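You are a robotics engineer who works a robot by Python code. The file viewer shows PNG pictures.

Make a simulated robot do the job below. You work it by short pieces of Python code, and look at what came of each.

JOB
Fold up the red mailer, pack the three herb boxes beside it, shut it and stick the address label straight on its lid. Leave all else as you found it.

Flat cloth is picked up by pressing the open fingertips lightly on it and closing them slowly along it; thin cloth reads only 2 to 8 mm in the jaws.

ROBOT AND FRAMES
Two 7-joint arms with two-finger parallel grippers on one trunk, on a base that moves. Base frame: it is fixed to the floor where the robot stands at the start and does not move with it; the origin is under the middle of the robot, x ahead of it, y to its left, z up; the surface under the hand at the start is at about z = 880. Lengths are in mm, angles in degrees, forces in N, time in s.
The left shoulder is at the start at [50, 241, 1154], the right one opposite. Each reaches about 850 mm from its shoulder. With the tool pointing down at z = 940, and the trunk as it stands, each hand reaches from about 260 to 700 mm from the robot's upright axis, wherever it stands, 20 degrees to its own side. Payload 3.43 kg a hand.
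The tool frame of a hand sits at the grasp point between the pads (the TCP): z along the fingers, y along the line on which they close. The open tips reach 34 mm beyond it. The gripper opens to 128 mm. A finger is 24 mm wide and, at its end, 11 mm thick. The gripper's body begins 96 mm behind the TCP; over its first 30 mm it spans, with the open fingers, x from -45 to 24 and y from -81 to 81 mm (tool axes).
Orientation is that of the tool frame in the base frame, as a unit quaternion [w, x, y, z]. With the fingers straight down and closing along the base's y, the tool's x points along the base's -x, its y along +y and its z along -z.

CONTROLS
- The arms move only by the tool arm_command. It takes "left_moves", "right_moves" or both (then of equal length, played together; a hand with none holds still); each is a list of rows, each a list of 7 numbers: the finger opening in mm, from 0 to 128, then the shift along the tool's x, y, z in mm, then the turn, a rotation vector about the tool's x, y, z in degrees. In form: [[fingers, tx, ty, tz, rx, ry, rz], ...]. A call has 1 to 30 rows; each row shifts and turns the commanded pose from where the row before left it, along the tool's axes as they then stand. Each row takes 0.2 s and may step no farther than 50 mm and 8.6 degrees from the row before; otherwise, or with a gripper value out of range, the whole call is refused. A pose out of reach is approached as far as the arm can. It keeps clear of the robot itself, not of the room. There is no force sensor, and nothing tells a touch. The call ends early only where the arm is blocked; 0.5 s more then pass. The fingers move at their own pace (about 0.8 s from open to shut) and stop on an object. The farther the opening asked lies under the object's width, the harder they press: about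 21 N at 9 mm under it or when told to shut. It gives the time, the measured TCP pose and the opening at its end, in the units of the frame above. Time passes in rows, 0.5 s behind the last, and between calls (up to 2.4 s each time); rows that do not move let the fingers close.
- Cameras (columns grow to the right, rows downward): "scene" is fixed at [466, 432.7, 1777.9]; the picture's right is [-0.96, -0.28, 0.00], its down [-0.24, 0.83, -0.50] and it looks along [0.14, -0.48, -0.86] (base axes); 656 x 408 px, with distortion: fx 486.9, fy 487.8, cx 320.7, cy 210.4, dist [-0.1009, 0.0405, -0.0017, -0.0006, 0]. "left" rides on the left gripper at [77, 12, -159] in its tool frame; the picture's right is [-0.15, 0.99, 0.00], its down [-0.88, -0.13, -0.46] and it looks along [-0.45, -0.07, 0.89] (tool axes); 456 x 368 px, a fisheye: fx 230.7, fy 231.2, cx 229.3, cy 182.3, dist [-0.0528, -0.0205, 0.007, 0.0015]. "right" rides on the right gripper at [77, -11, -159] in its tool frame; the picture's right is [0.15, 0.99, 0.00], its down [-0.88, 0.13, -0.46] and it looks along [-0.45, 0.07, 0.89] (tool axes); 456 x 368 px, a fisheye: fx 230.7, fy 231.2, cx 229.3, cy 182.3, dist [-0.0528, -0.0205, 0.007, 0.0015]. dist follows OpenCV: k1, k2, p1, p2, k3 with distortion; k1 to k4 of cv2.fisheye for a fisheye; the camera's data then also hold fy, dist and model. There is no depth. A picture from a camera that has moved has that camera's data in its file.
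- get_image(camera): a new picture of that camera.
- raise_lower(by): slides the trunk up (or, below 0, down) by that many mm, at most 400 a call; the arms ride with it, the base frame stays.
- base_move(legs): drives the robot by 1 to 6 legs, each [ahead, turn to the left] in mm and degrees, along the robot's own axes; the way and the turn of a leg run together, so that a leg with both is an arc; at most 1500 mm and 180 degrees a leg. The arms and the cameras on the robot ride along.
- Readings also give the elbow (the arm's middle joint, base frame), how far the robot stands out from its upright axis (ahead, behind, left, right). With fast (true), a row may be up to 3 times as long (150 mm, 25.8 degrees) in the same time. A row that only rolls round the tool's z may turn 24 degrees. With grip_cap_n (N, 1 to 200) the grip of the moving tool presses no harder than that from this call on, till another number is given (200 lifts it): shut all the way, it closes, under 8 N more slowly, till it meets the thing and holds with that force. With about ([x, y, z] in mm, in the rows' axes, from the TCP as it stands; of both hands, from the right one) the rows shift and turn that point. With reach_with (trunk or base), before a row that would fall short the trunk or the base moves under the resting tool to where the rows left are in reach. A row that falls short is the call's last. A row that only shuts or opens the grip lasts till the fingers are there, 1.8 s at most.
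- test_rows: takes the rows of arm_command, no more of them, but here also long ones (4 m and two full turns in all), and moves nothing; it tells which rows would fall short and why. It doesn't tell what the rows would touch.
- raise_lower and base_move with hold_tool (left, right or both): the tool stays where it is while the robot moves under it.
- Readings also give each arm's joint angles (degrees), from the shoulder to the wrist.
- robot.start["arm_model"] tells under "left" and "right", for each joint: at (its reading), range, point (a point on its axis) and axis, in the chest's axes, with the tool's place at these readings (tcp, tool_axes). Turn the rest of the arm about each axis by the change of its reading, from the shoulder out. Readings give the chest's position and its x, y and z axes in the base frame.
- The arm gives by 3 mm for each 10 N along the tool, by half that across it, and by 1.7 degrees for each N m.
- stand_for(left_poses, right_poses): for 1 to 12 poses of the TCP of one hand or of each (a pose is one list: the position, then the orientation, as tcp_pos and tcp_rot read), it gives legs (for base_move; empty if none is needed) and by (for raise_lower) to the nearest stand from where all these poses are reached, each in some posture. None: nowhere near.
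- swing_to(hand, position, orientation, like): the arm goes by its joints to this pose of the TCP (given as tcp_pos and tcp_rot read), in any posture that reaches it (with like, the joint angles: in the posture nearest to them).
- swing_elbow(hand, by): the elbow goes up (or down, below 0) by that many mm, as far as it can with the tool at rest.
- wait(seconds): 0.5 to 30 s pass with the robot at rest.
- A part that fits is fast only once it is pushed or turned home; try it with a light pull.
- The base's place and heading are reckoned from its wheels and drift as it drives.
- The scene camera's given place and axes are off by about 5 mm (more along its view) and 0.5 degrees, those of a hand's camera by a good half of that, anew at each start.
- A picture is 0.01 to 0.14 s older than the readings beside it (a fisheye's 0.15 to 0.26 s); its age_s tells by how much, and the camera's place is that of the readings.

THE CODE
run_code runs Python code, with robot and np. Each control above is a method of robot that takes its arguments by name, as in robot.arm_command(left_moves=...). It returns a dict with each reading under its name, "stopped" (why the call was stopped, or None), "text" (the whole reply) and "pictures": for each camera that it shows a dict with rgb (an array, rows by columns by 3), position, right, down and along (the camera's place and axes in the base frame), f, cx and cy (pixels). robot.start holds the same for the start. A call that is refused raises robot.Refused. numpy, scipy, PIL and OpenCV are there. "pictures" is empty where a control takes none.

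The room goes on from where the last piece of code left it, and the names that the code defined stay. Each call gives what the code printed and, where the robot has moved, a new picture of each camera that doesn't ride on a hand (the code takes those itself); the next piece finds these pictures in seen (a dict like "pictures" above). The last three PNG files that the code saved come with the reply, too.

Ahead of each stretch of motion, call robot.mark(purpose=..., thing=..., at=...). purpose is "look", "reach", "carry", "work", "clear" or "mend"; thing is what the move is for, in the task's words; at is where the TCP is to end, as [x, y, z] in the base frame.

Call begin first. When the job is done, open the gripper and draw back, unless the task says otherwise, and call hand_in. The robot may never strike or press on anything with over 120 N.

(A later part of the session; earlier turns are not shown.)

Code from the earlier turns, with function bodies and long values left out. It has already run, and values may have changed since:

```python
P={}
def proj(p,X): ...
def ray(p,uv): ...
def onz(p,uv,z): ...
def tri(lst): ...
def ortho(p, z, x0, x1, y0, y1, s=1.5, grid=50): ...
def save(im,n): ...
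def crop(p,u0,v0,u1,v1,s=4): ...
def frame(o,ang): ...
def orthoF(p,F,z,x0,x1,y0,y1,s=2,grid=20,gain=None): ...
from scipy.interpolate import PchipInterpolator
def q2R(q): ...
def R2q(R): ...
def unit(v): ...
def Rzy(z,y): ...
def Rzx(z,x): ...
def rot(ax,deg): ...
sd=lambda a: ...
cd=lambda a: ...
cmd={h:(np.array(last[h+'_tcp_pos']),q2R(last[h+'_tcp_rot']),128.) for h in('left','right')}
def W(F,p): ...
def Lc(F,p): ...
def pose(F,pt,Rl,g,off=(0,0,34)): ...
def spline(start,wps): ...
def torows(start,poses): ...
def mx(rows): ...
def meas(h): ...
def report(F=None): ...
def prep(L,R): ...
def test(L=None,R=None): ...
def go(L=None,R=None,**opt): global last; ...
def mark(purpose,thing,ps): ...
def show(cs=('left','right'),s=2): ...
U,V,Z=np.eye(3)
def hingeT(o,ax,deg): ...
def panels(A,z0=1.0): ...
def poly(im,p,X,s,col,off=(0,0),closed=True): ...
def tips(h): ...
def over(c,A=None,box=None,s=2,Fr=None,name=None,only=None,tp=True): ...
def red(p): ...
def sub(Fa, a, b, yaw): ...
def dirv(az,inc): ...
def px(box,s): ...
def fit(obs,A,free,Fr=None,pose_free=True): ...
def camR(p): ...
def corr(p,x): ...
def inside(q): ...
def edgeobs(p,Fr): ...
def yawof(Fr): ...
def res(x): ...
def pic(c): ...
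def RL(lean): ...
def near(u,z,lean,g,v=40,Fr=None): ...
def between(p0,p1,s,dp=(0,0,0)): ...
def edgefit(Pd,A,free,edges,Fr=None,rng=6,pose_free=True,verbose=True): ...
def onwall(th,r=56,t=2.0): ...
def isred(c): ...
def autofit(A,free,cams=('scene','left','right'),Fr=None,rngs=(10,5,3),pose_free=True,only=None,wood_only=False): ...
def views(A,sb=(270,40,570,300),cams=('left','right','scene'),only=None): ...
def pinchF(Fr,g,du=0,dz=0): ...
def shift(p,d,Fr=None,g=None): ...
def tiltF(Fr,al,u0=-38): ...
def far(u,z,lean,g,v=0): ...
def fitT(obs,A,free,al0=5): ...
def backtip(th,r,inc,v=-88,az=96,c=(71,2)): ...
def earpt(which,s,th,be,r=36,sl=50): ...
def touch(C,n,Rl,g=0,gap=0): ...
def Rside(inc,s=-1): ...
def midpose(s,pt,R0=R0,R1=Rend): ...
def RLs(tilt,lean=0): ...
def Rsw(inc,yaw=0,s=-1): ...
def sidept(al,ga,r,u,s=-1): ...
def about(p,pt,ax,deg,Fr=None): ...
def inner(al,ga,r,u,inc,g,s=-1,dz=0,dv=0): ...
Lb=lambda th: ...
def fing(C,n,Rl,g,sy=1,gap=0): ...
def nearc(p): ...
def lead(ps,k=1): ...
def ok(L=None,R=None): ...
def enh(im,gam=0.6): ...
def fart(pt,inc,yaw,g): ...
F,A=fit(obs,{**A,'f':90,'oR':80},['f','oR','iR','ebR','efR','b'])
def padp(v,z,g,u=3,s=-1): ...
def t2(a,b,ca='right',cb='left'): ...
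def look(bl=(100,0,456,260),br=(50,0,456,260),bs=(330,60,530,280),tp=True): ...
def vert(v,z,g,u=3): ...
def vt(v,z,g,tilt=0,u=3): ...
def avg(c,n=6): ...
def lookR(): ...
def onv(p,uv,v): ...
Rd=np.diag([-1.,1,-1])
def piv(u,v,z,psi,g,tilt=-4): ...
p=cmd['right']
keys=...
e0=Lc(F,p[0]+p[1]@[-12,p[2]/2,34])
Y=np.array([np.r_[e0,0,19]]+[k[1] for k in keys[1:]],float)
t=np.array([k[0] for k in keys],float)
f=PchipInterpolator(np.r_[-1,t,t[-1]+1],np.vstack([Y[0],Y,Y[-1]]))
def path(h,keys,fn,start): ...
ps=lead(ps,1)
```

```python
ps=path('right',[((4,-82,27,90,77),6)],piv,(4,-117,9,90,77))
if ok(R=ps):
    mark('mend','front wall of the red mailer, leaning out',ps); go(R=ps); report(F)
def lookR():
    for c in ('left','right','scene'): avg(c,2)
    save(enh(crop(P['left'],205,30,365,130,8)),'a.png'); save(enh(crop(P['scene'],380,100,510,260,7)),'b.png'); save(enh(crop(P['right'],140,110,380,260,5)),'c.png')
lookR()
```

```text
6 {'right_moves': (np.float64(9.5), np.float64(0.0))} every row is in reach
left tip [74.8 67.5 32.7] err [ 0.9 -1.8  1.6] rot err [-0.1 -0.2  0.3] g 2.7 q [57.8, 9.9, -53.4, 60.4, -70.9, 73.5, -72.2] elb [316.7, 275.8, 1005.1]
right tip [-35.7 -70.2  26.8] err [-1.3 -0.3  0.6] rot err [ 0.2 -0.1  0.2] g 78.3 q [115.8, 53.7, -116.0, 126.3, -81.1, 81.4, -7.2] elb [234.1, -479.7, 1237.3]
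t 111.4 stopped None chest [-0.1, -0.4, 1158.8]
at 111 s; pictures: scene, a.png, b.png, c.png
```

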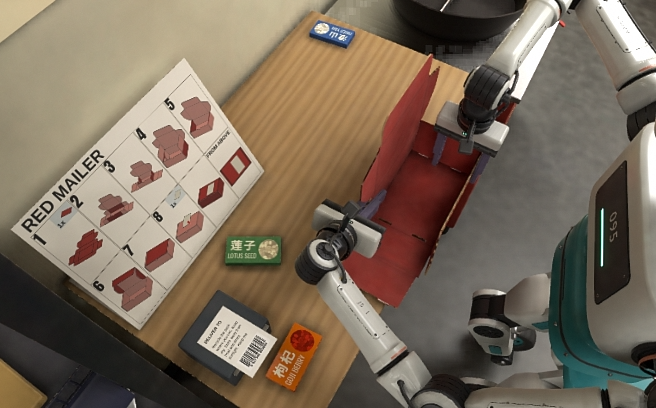

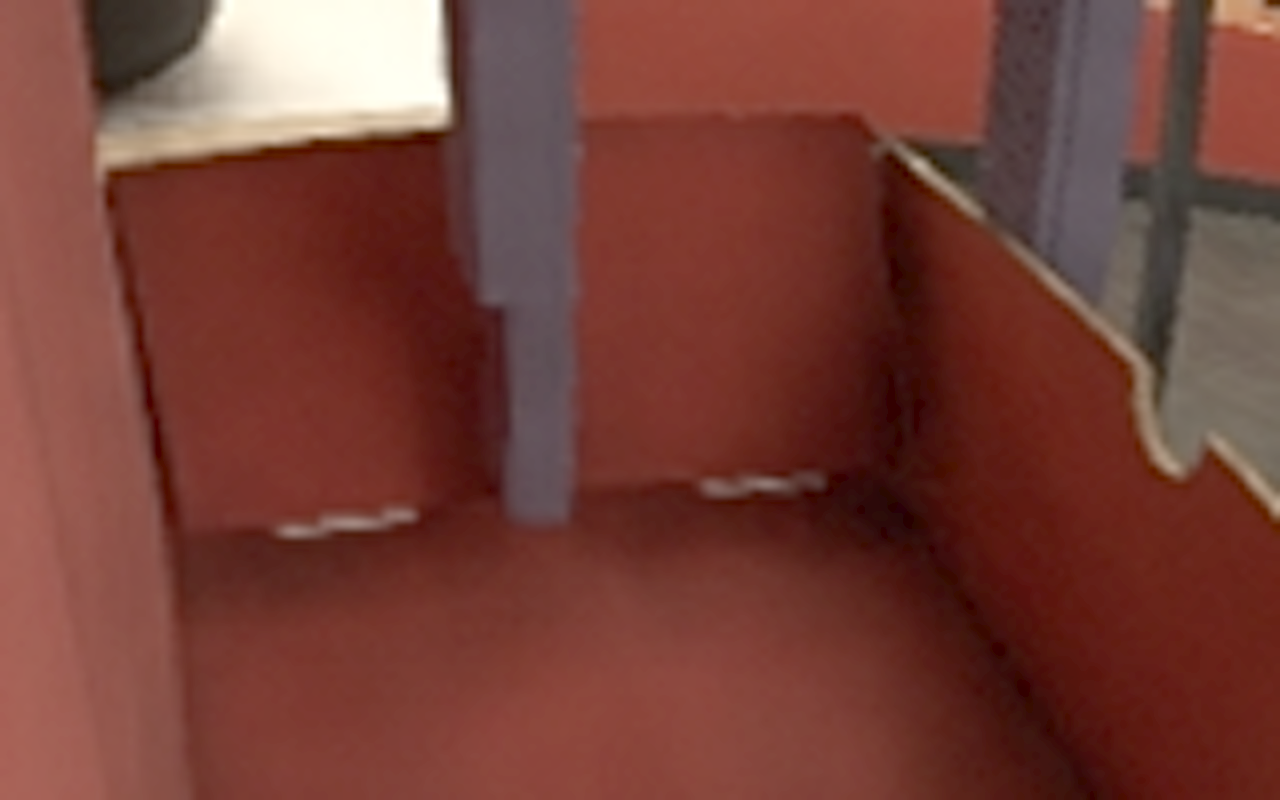

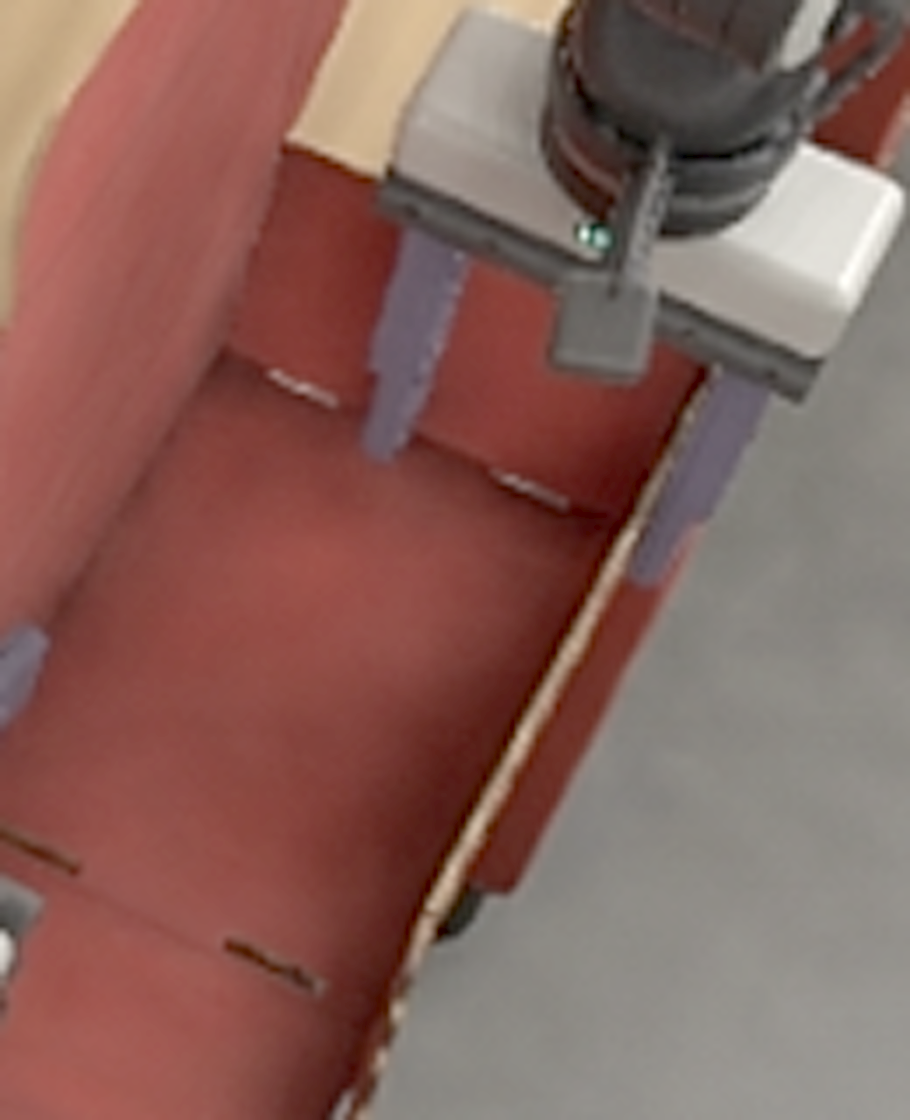

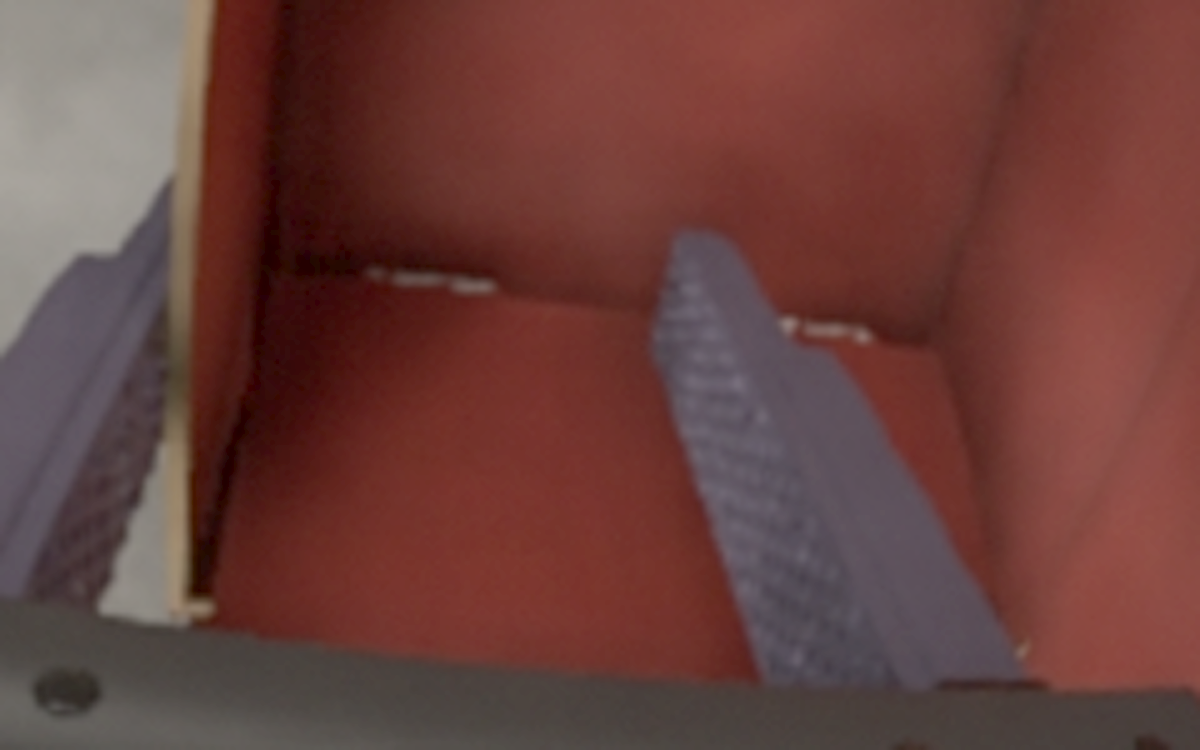

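```python
ps=path('right',[((4,-100,21,90,77),3),((4,-117,17,90,77),3),((4,-117.5,9,90,77),3)],piv,(4,-82,27,90,77))
if ok(R=ps):
    mark('work','right side wall of the red mailer',ps); go(R=ps); report(F)
lookR()
```

```text
9 {'right_moves': (np.float64(7.8), np.float64(0.0))} every row is in reach
left tip [75.3 65.3 33.6] err [ 1.2 -4.   2.4] rot err [-0.3 -0.1  0.8] g 2.8 q [57.3, 9.9, -53.5, 61.1, -71.1, 72.7, -71.8] elb [316.6, 278.7, 1002.1]
right tip [ -33.6 -102.5    8. ] err [ 0.8  2.5 -0.2] rot err [ 0.8 -0.1  0.6] g 77.5 q [115.5, 60.9, -119.4, 128.5, -85.4, 80.4, -11.9] elb [200.5, -504.4, 1222.0]
t 113.7 stopped None chest [0.3, 1.2, 1159.0]
at 114 s; pictures: scene, a.png, b.png, c.png
```

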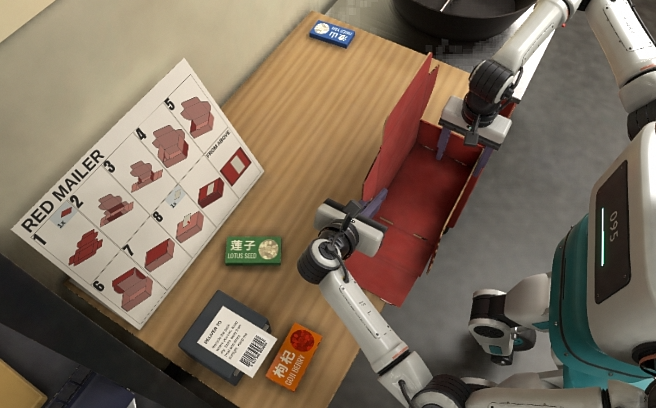

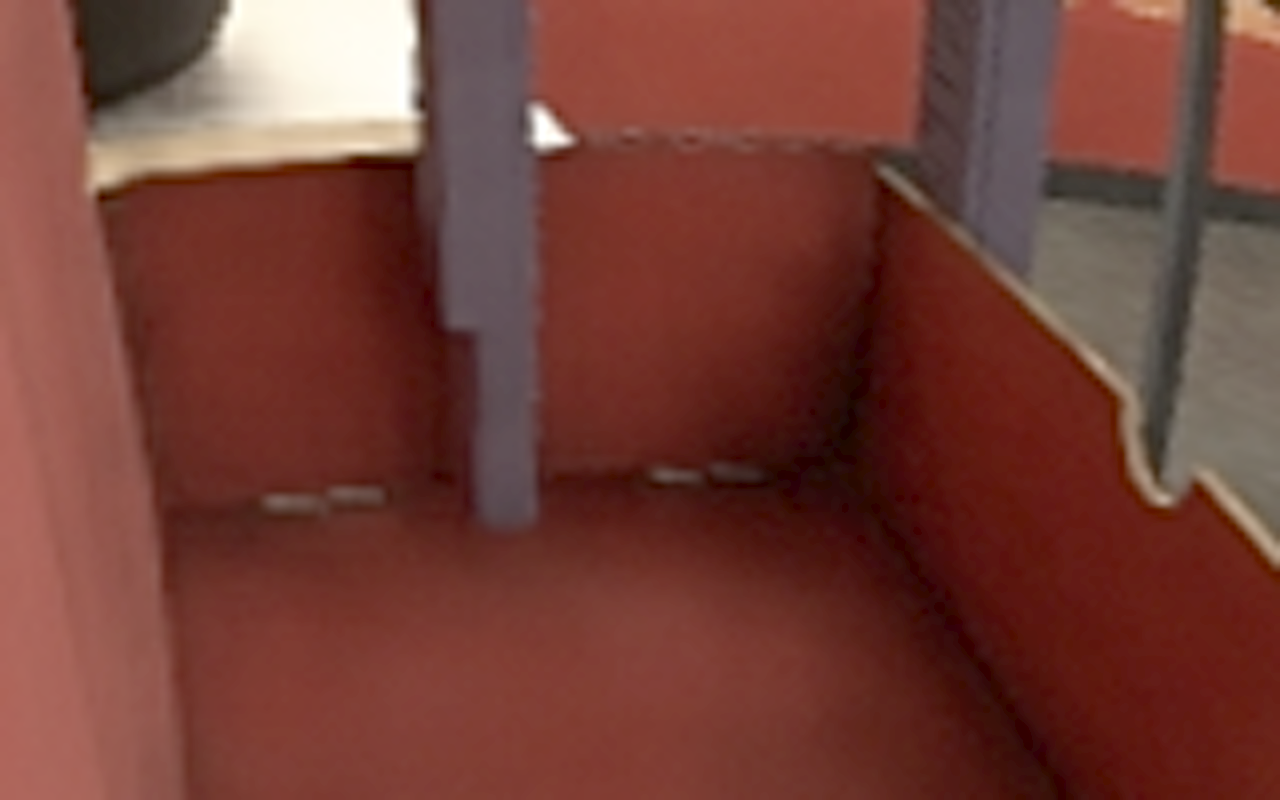

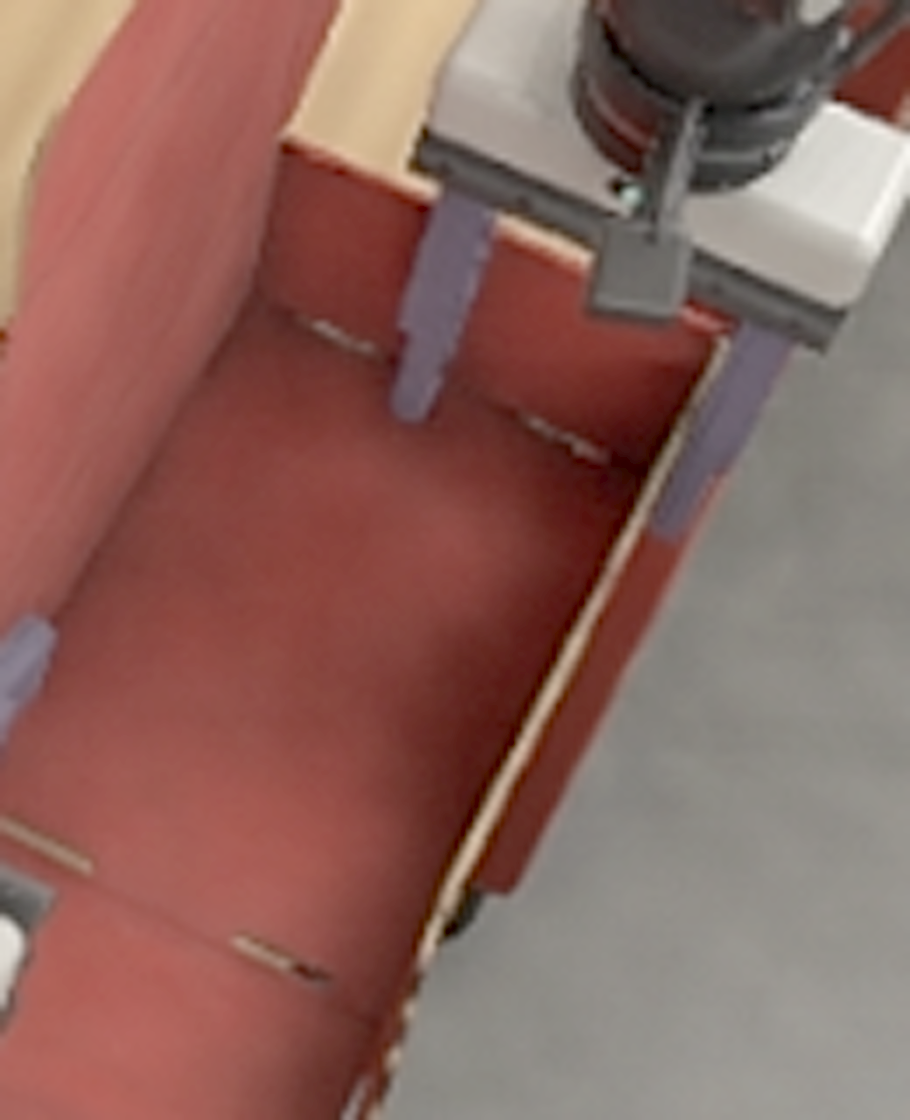

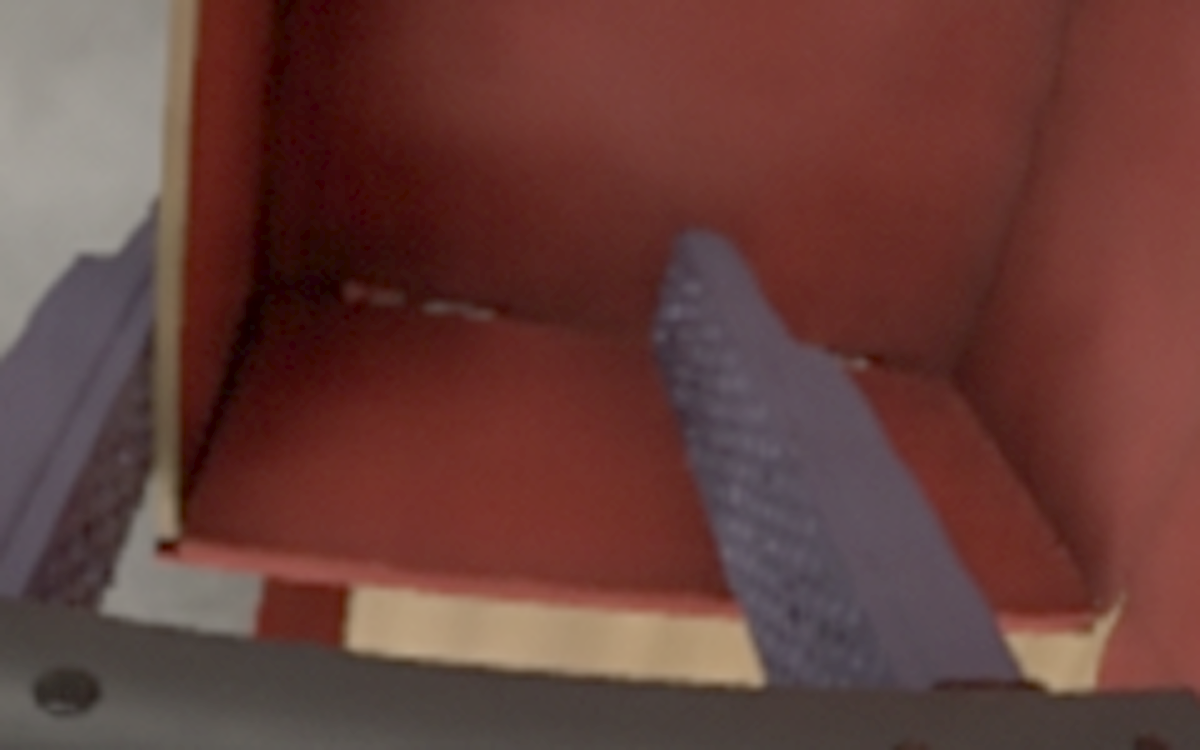

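```python
Psq={c:P[c] for c in P}
ps=path('right',[((4,-102,10,90,77),3)],piv,(4,-117.5,9,90,77))
mark('work','right side wall of the red mailer',ps); go(R=ps); report(F)
lookR()
```

```text
left tip [74.8 68.8 32.7] err [ 0.8 -0.6  1.7] rot err [-0.  -0.2  0.5] g 2.7 q [57.7, 9.9, -53.4, 60.3, -70.9, 73.5, -72.4] elb [319.8, 278.8, 1006.1]
right tip [-35.3 -89.9   9.6] err [-0.8  0.   0.4] rot err [ 0.1 -0.   0.3] g 78.1 q [114.7, 57.6, -118.6, 127.6, -84.6, 80.2, -9.2] elb [219.4, -493.3, 1226.9]
t 114.7 stopped None chest [0.3, 1.2, 1159.0]
at 115 s; pictures: scene, a.png, b.png, c.png
```

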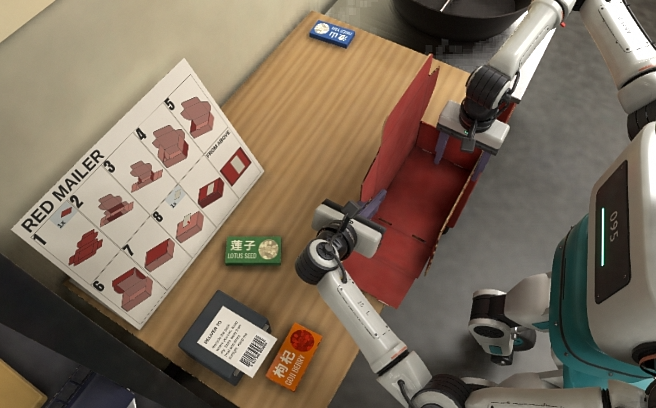

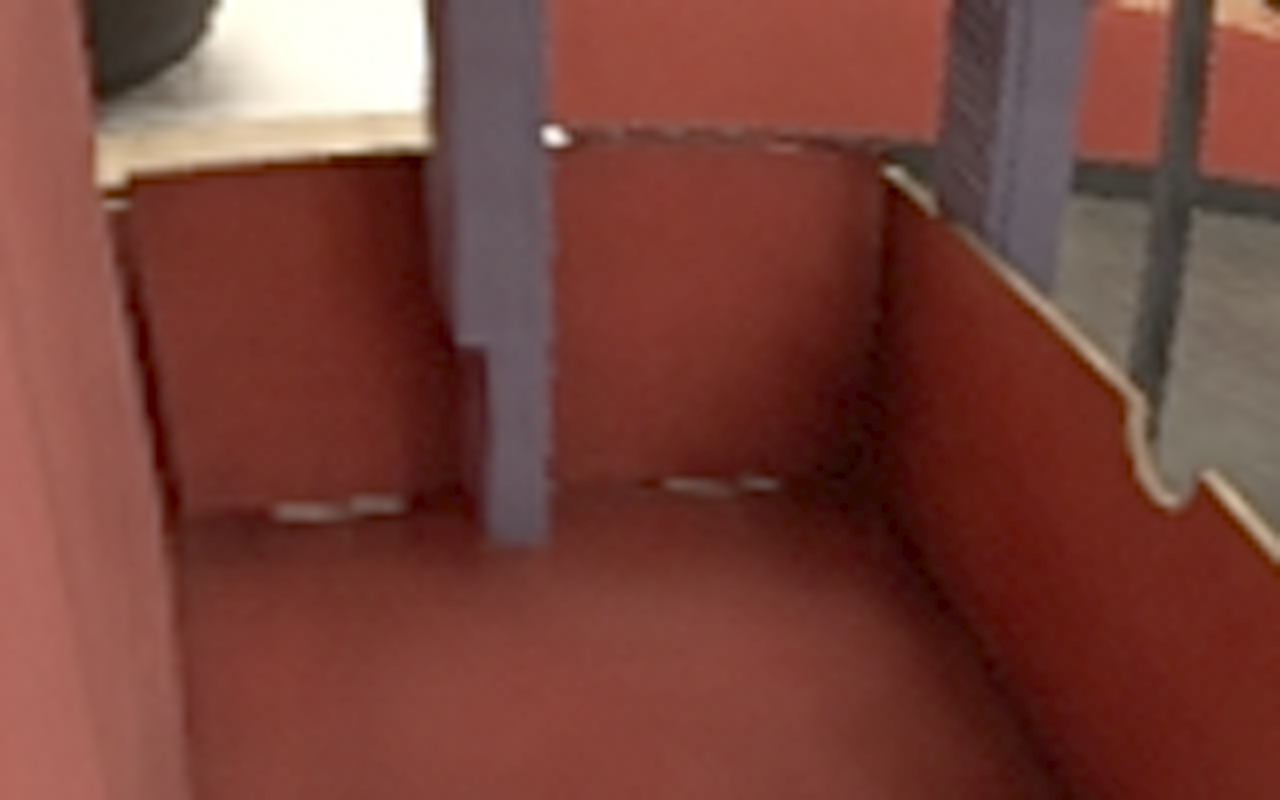

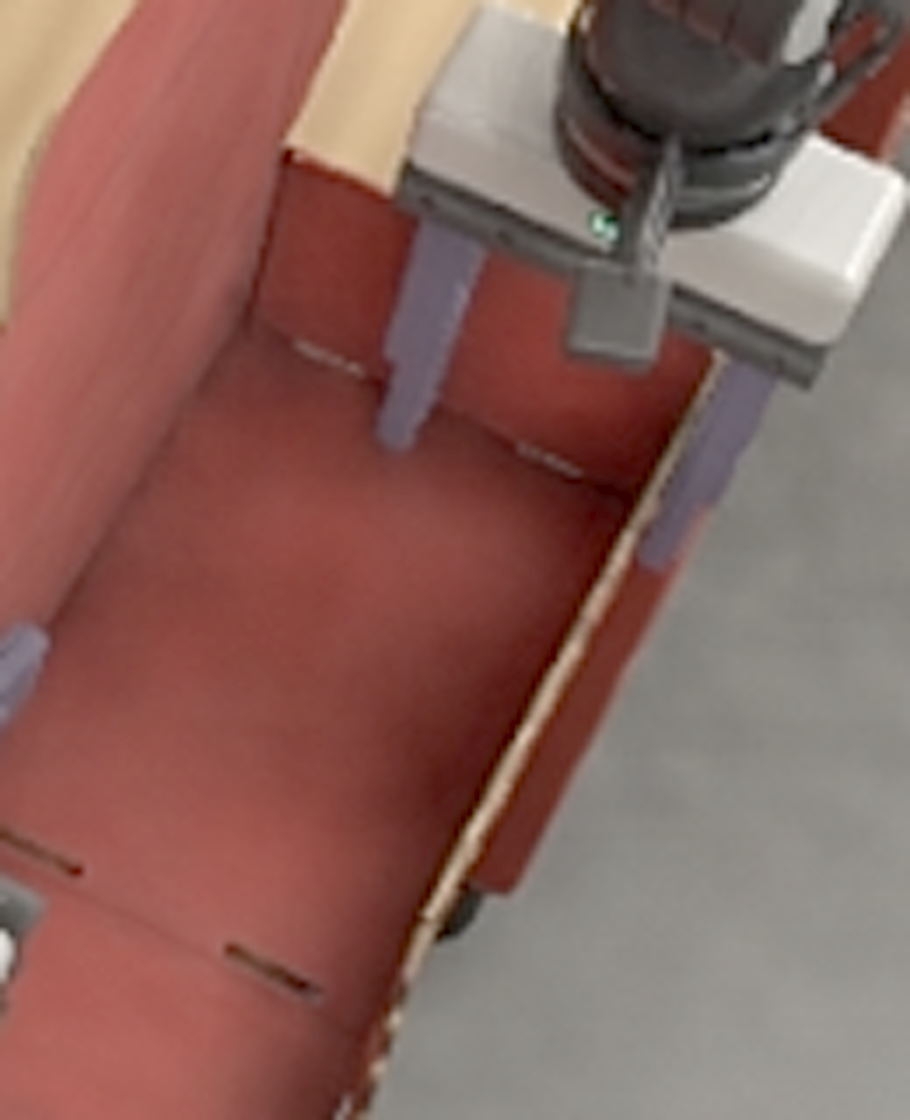

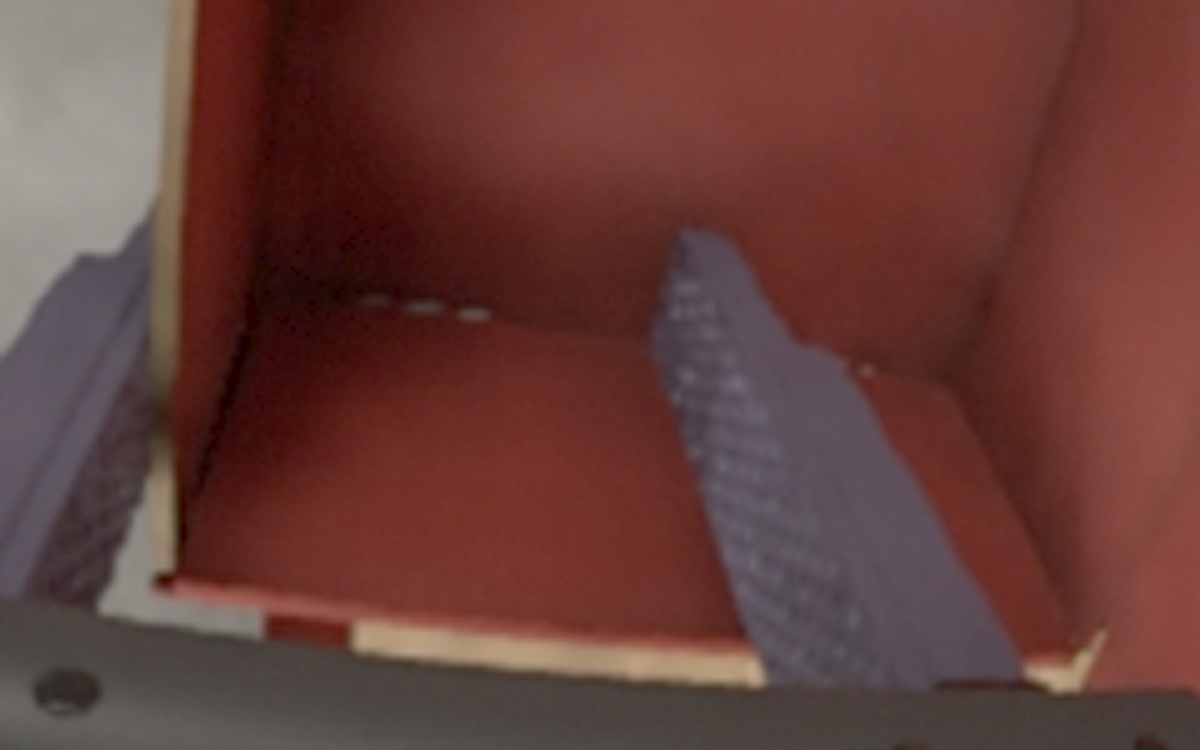

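```python
p,R,g=meas('right'); Ft=(p,R)
def ontool(pc,uv,x):
    d=ray(pc,np.array(uv)-.5).ravel()@R; o=(pc['position']-p)@R; return o+d*(x-o[0])/d[0]
save(enh(crop(P['left'],245,25,295,110,14)),'a.png')
for uv in ((205+485/8,30+546/8),(205+550/8,30+546/8),(205+487/8,30+346/8),(205+457/8,30+346/8),(205+552/8,30+346/8),(205+440/8,30+20/8),(205+548/8,30+20/8)):
    print(np.round(uv,1),ontool(P['left'],uv,12)-[0,g/2,0])
print()
save(enh(crop(P['right'],255,140,365,255,9)),'b.png')
for uv in ((140+680/5,110+229/5),(140+725/5,110+238/5),(140+795/5,110+342/5),(140+832/5,110+352/5),(140+1020/5,110+682/5),(140+880/5,110+682/5)):
    print(np.round(uv,1),ontool(P['right'],uv,12)-[0,g/2,0])
```

```text
[265.6  98.2] [12.   8.7 35.5]
[273.8  98.2] [12.  -3.6 36.6]
[265.9  73.2] [12.   8.1 -7.9]
[262.1  73.2] [12.  13.3 -8.3]
[274.   73.2] [12.  -3.2 -7.2]
[260.   32.5] [ 12.   14.2 -70.7]
[273.5  32.5] [ 12.   -2.7 -70.3]

[276.  155.8] [12.   3.8 37.6]
[285.  157.6] [12.  12.4 36.6]
[299.  178.4] [12.  14.  -6.7]
[306.4 180.4] [12.  19.8 -8.4]
[344.  246.4] [ 12.   19.3 -83.5]
[316.  246.4] [ 12.    2.  -83.8]
at 115 s; pictures: a.png, b.png
```

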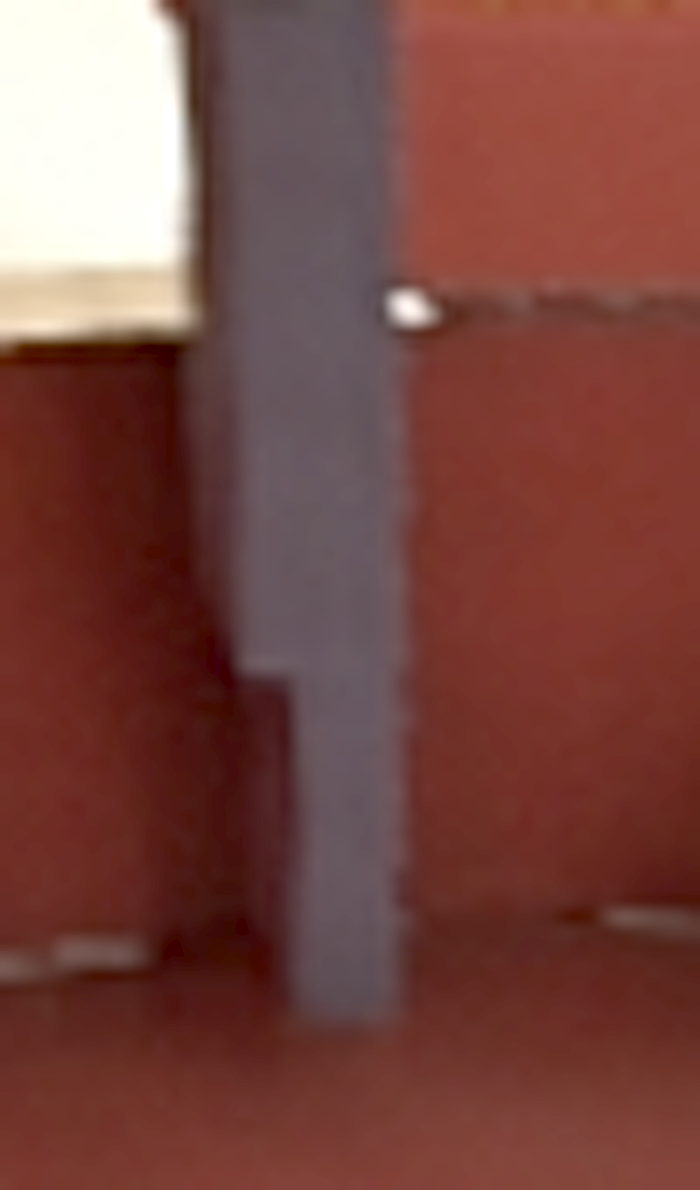

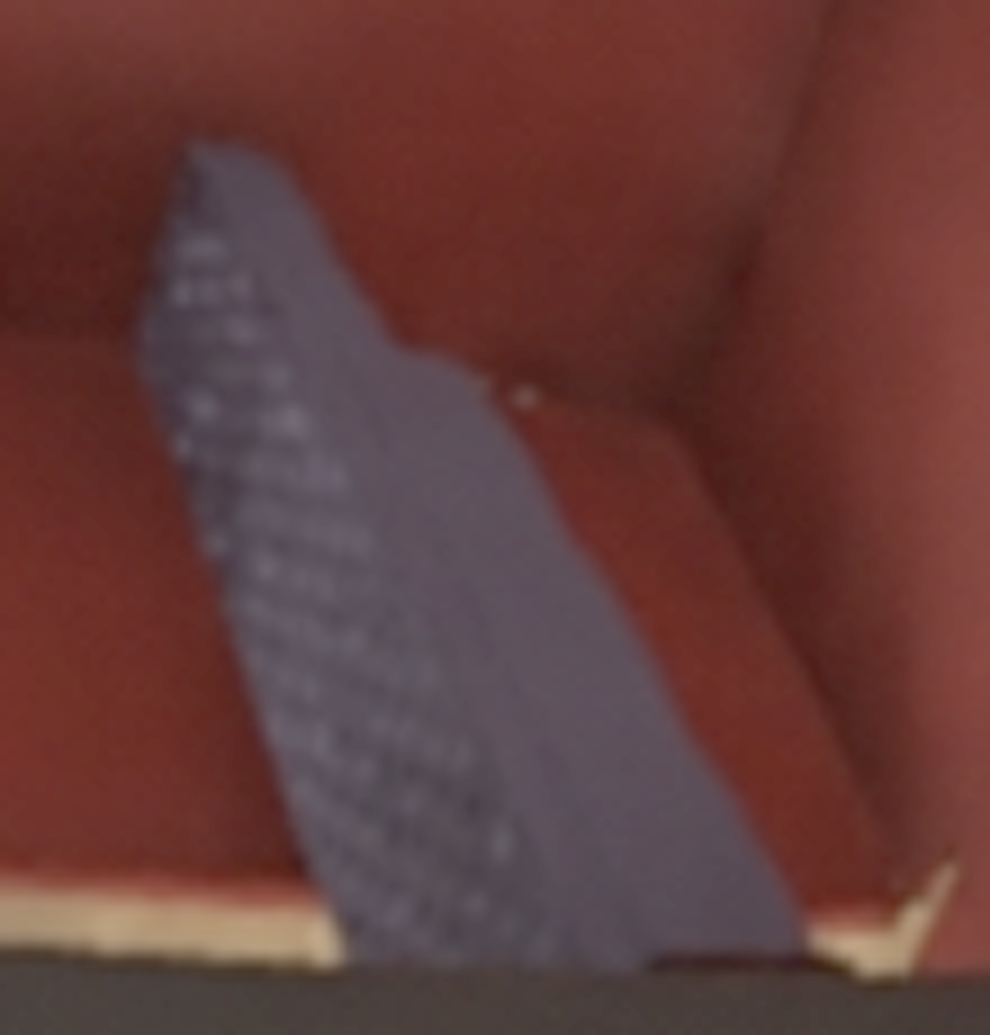

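```python
def led(uo,v,z,psi,g,tilt):
    uc=uo+(g+11)*sd(psi)+24*cd(psi)
    return pose(F,[uc,v,z],rot(U,tilt)@rot(Z,-psi)@Rd,g,(-12,g/2+11,34))
k0=(-73,-102,10,90,77,-4); print(led(*k0)[0]-cmd['right'][0])
k1=(-73.5,-119,41,138,104,-2.5)
ps=path('right',[((-73.5,-103,30,106,83,-3.5),3),((-74,-105,41,134,101,-2.5),4),(k1,4)],led,k0); ps=lead(ps,1)
if ok(R=ps):
    mark('work','right side wall of the red mailer',ps); go(R=ps); report(F)
lookR()
```

```text
[0. 0. 0.]
11 {'right_moves': (np.float64(9.9), np.float64(8.7))} every row is in reach
Traceback (most recent call last):
  File "code80", line 9, in <module>
    mark('work','right side wall of the red mailer',ps); go(R=ps); report(F)
                                                         ~~^^^^^^
  File "code5", line 53, in go
    m=mx(v); assert m[0]<=50 and m[1]<=8.6,(k,m)
                    ^^^^^^^^^^^^^^^^^^^^^^
AssertionError: ('right_moves', (np.float64(9.9), np.float64(8.7)))
at 115 s; pictures: scene
```

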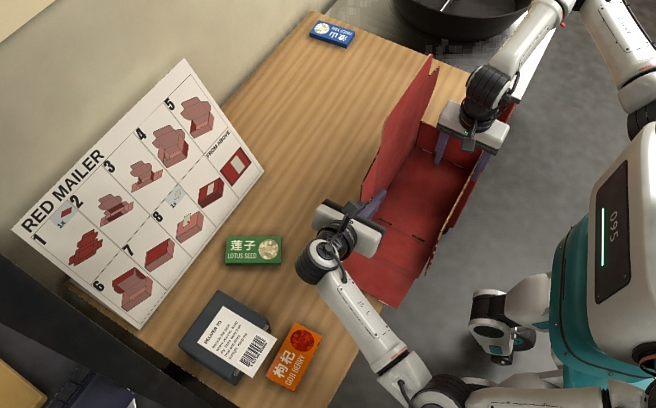

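```python
_ok=ok
def ok(L=None,R=None):
    n,kw,_=prep(L,R); t=robot.test_rows(**kw)['text']; m={k:tuple(float(a) for a in mx(v)) for k,v in kw.items()}; print(n,m,t)
    return t.startswith('every row') and all(a<=50 and b<=8.6 for a,b in m.values())
ps=path('right',[((-73.5,-103,30,106,83,-3.5),3),((-74,-105,41,134,101,-2.5),5),(k1,4)],led,k0); ps=lead(ps,1)
if ok(R=ps):
    mark('work','right side wall of the red mailer',ps); go(R=ps); report(F)
lookR()
```

```text
12 {'right_moves': (10.0, 6.9)} every row is in reach
left tip [72.9 64.3 33.5] err [-0.6 -5.1  2.4] rot err [-0.1  0.1 -0.4] g 2.7 q [58.1, 9.2, -53.5, 59.8, -70.6, 74.0, -72.5] elb [317.4, 275.5, 1006.5]
right tip [-48.9 -58.7  38. ] err [-1.4  5.  -0.6] rot err [ 0.8 -0.2  2.8] g 104.8 q [120.5, 53.4, -117.6, 128.9, -77.9, 79.1, 40.0] elb [225.5, -479.5, 1251.8]
t 117.3 stopped None chest [0.5, -0.1, 1156.6]
at 117 s; pictures: scene, a.png, b.png, c.png
```

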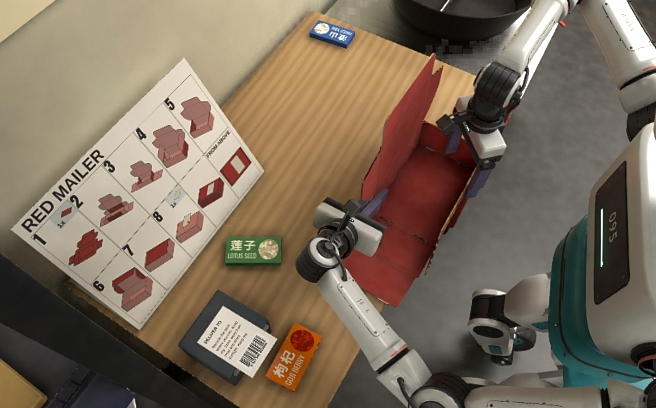

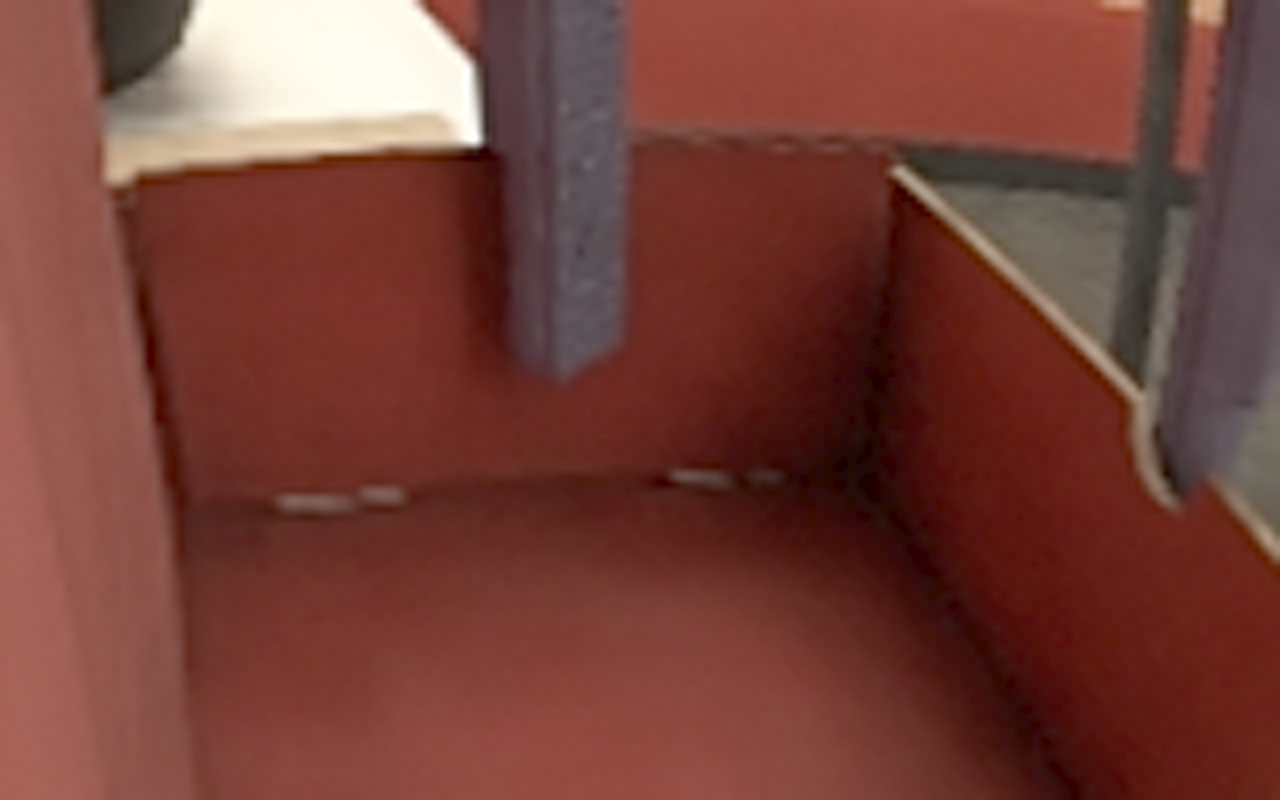

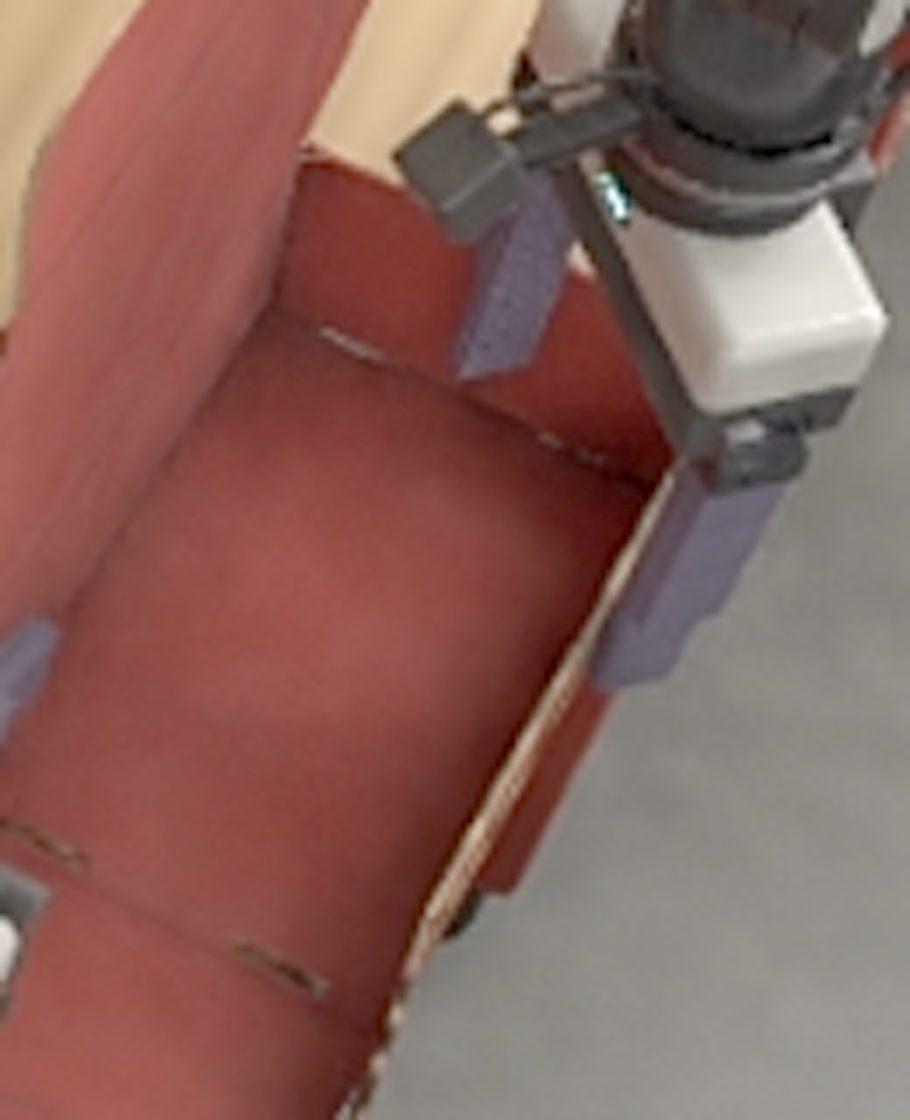

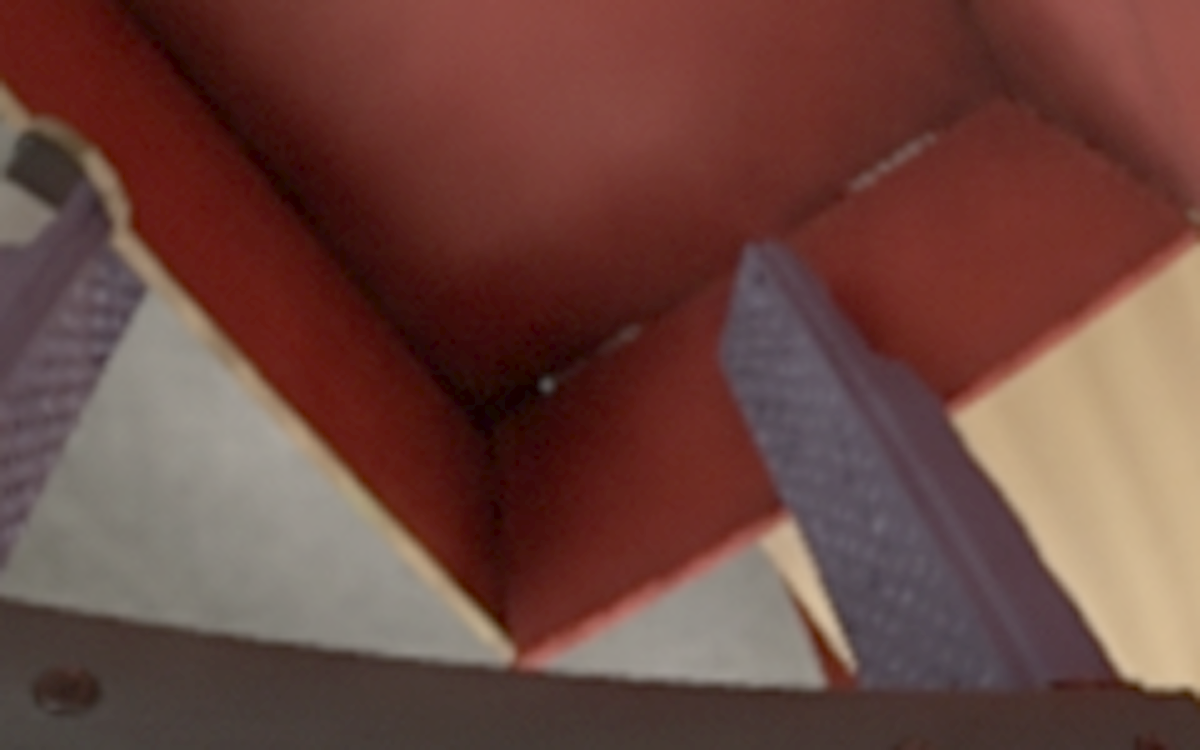

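```python
def sz(x,y,z=3): return Lc(F,onz(P['scene'],np.array([380+x/7,100+y/7])-.5,880+z)).ravel()
print('now',sz(352,345),sz(45,842),sz(572,448),sz(280,968))
print('pressed',sz(340,337),sz(48,843),sz(566,440),sz(282,960))
print('eased',sz(329,358),sz(38,850),sz(549,461),sz(272,971))
p,R,g=meas('right')
for n,x in (('tip corner',(-12,g/2+11,34)),('ledge corner',(-12,g/2+16.5,-8)),('outer edge',(12,-g/2,0))): print(n,Lc(F,p+R@x))
def rz(x,y,z): return Lc(F,onz(P['right'],np.array([140+x/5,110+y/5])-.5,880+z)).ravel()
print('tabs',rz(893,162,3),rz(595,355,3),'top inner edge',rz(960,400,77),rz(700,550,77),rz(1170,238,77),'outer edge',rz(960,412,76),rz(700,565,76))
```

```text
now [  38.  -112.9    3. ] [ 39.2 105.4   3. ] [ -40.9 -112.7    3. ] [-39.9 107.1   3. ]
pressed [  42.8 -113.8    3. ] [ 38.3 105.2   3. ] [ -37.9 -114.6    3. ] [-39.3 104.4   3. ]
eased [  42.3 -104.     3. ] [ 39.8 108.9   3. ] [ -36.4 -103.9    3. ] [-38.3 109.2   3. ]
tip corner [ -12.7 -112.1   39.8]
ledge corner [  -9.  -114.8   81.9]
outer edge [-77.4 -12.1  70.5]
tabs [  36.1 -112.3    3. ] [ -44.7 -111.1    3. ] top inner edge [  14.8 -118.1   77. ] [ -37.1 -115.    77. ] [  63.9 -116.    77. ] outer edge [  14.  -121.1   76. ] [ -39.  -118.8   76. ]
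at 117 s; pictures: none, as the robot has not moved
```

```python
k2=(-73.5,-119.5,24,138,104,-2.5)
ps=path('right',[(k2,5)],led,k1)
if ok(R=ps):
    mark('work','top of the right side wall of the red mailer',ps); go(R=ps); report(F)
lookR()
```

```text
5 {'right_moves': (5.0, 0.0)} every row is in reach
left tip [71.8 65.1 31.3] err [-1.9 -4.2  0.1] rot err [-0.2 -0.3 -0. ] g 2.7 q [57.8, 9.4, -53.5, 60.2, -70.8, 73.6, -72.4] elb [320.6, 273.7, 999.9]
right tip [-50.9 -59.2  29.6] err [-3.6  5.5  8. ] rot err [ 0.  -0.4  1.6] g 103.5 q [119.2, 52.7, -118.2, 129.0, -79.5, 78.5, 41.9] elb [230.8, -477.6, 1247.6]
t 119.1 stopped None chest [-1.7, 1.3, 1157.2]
at 119 s; pictures: scene, a.png, b.png, c.png
```

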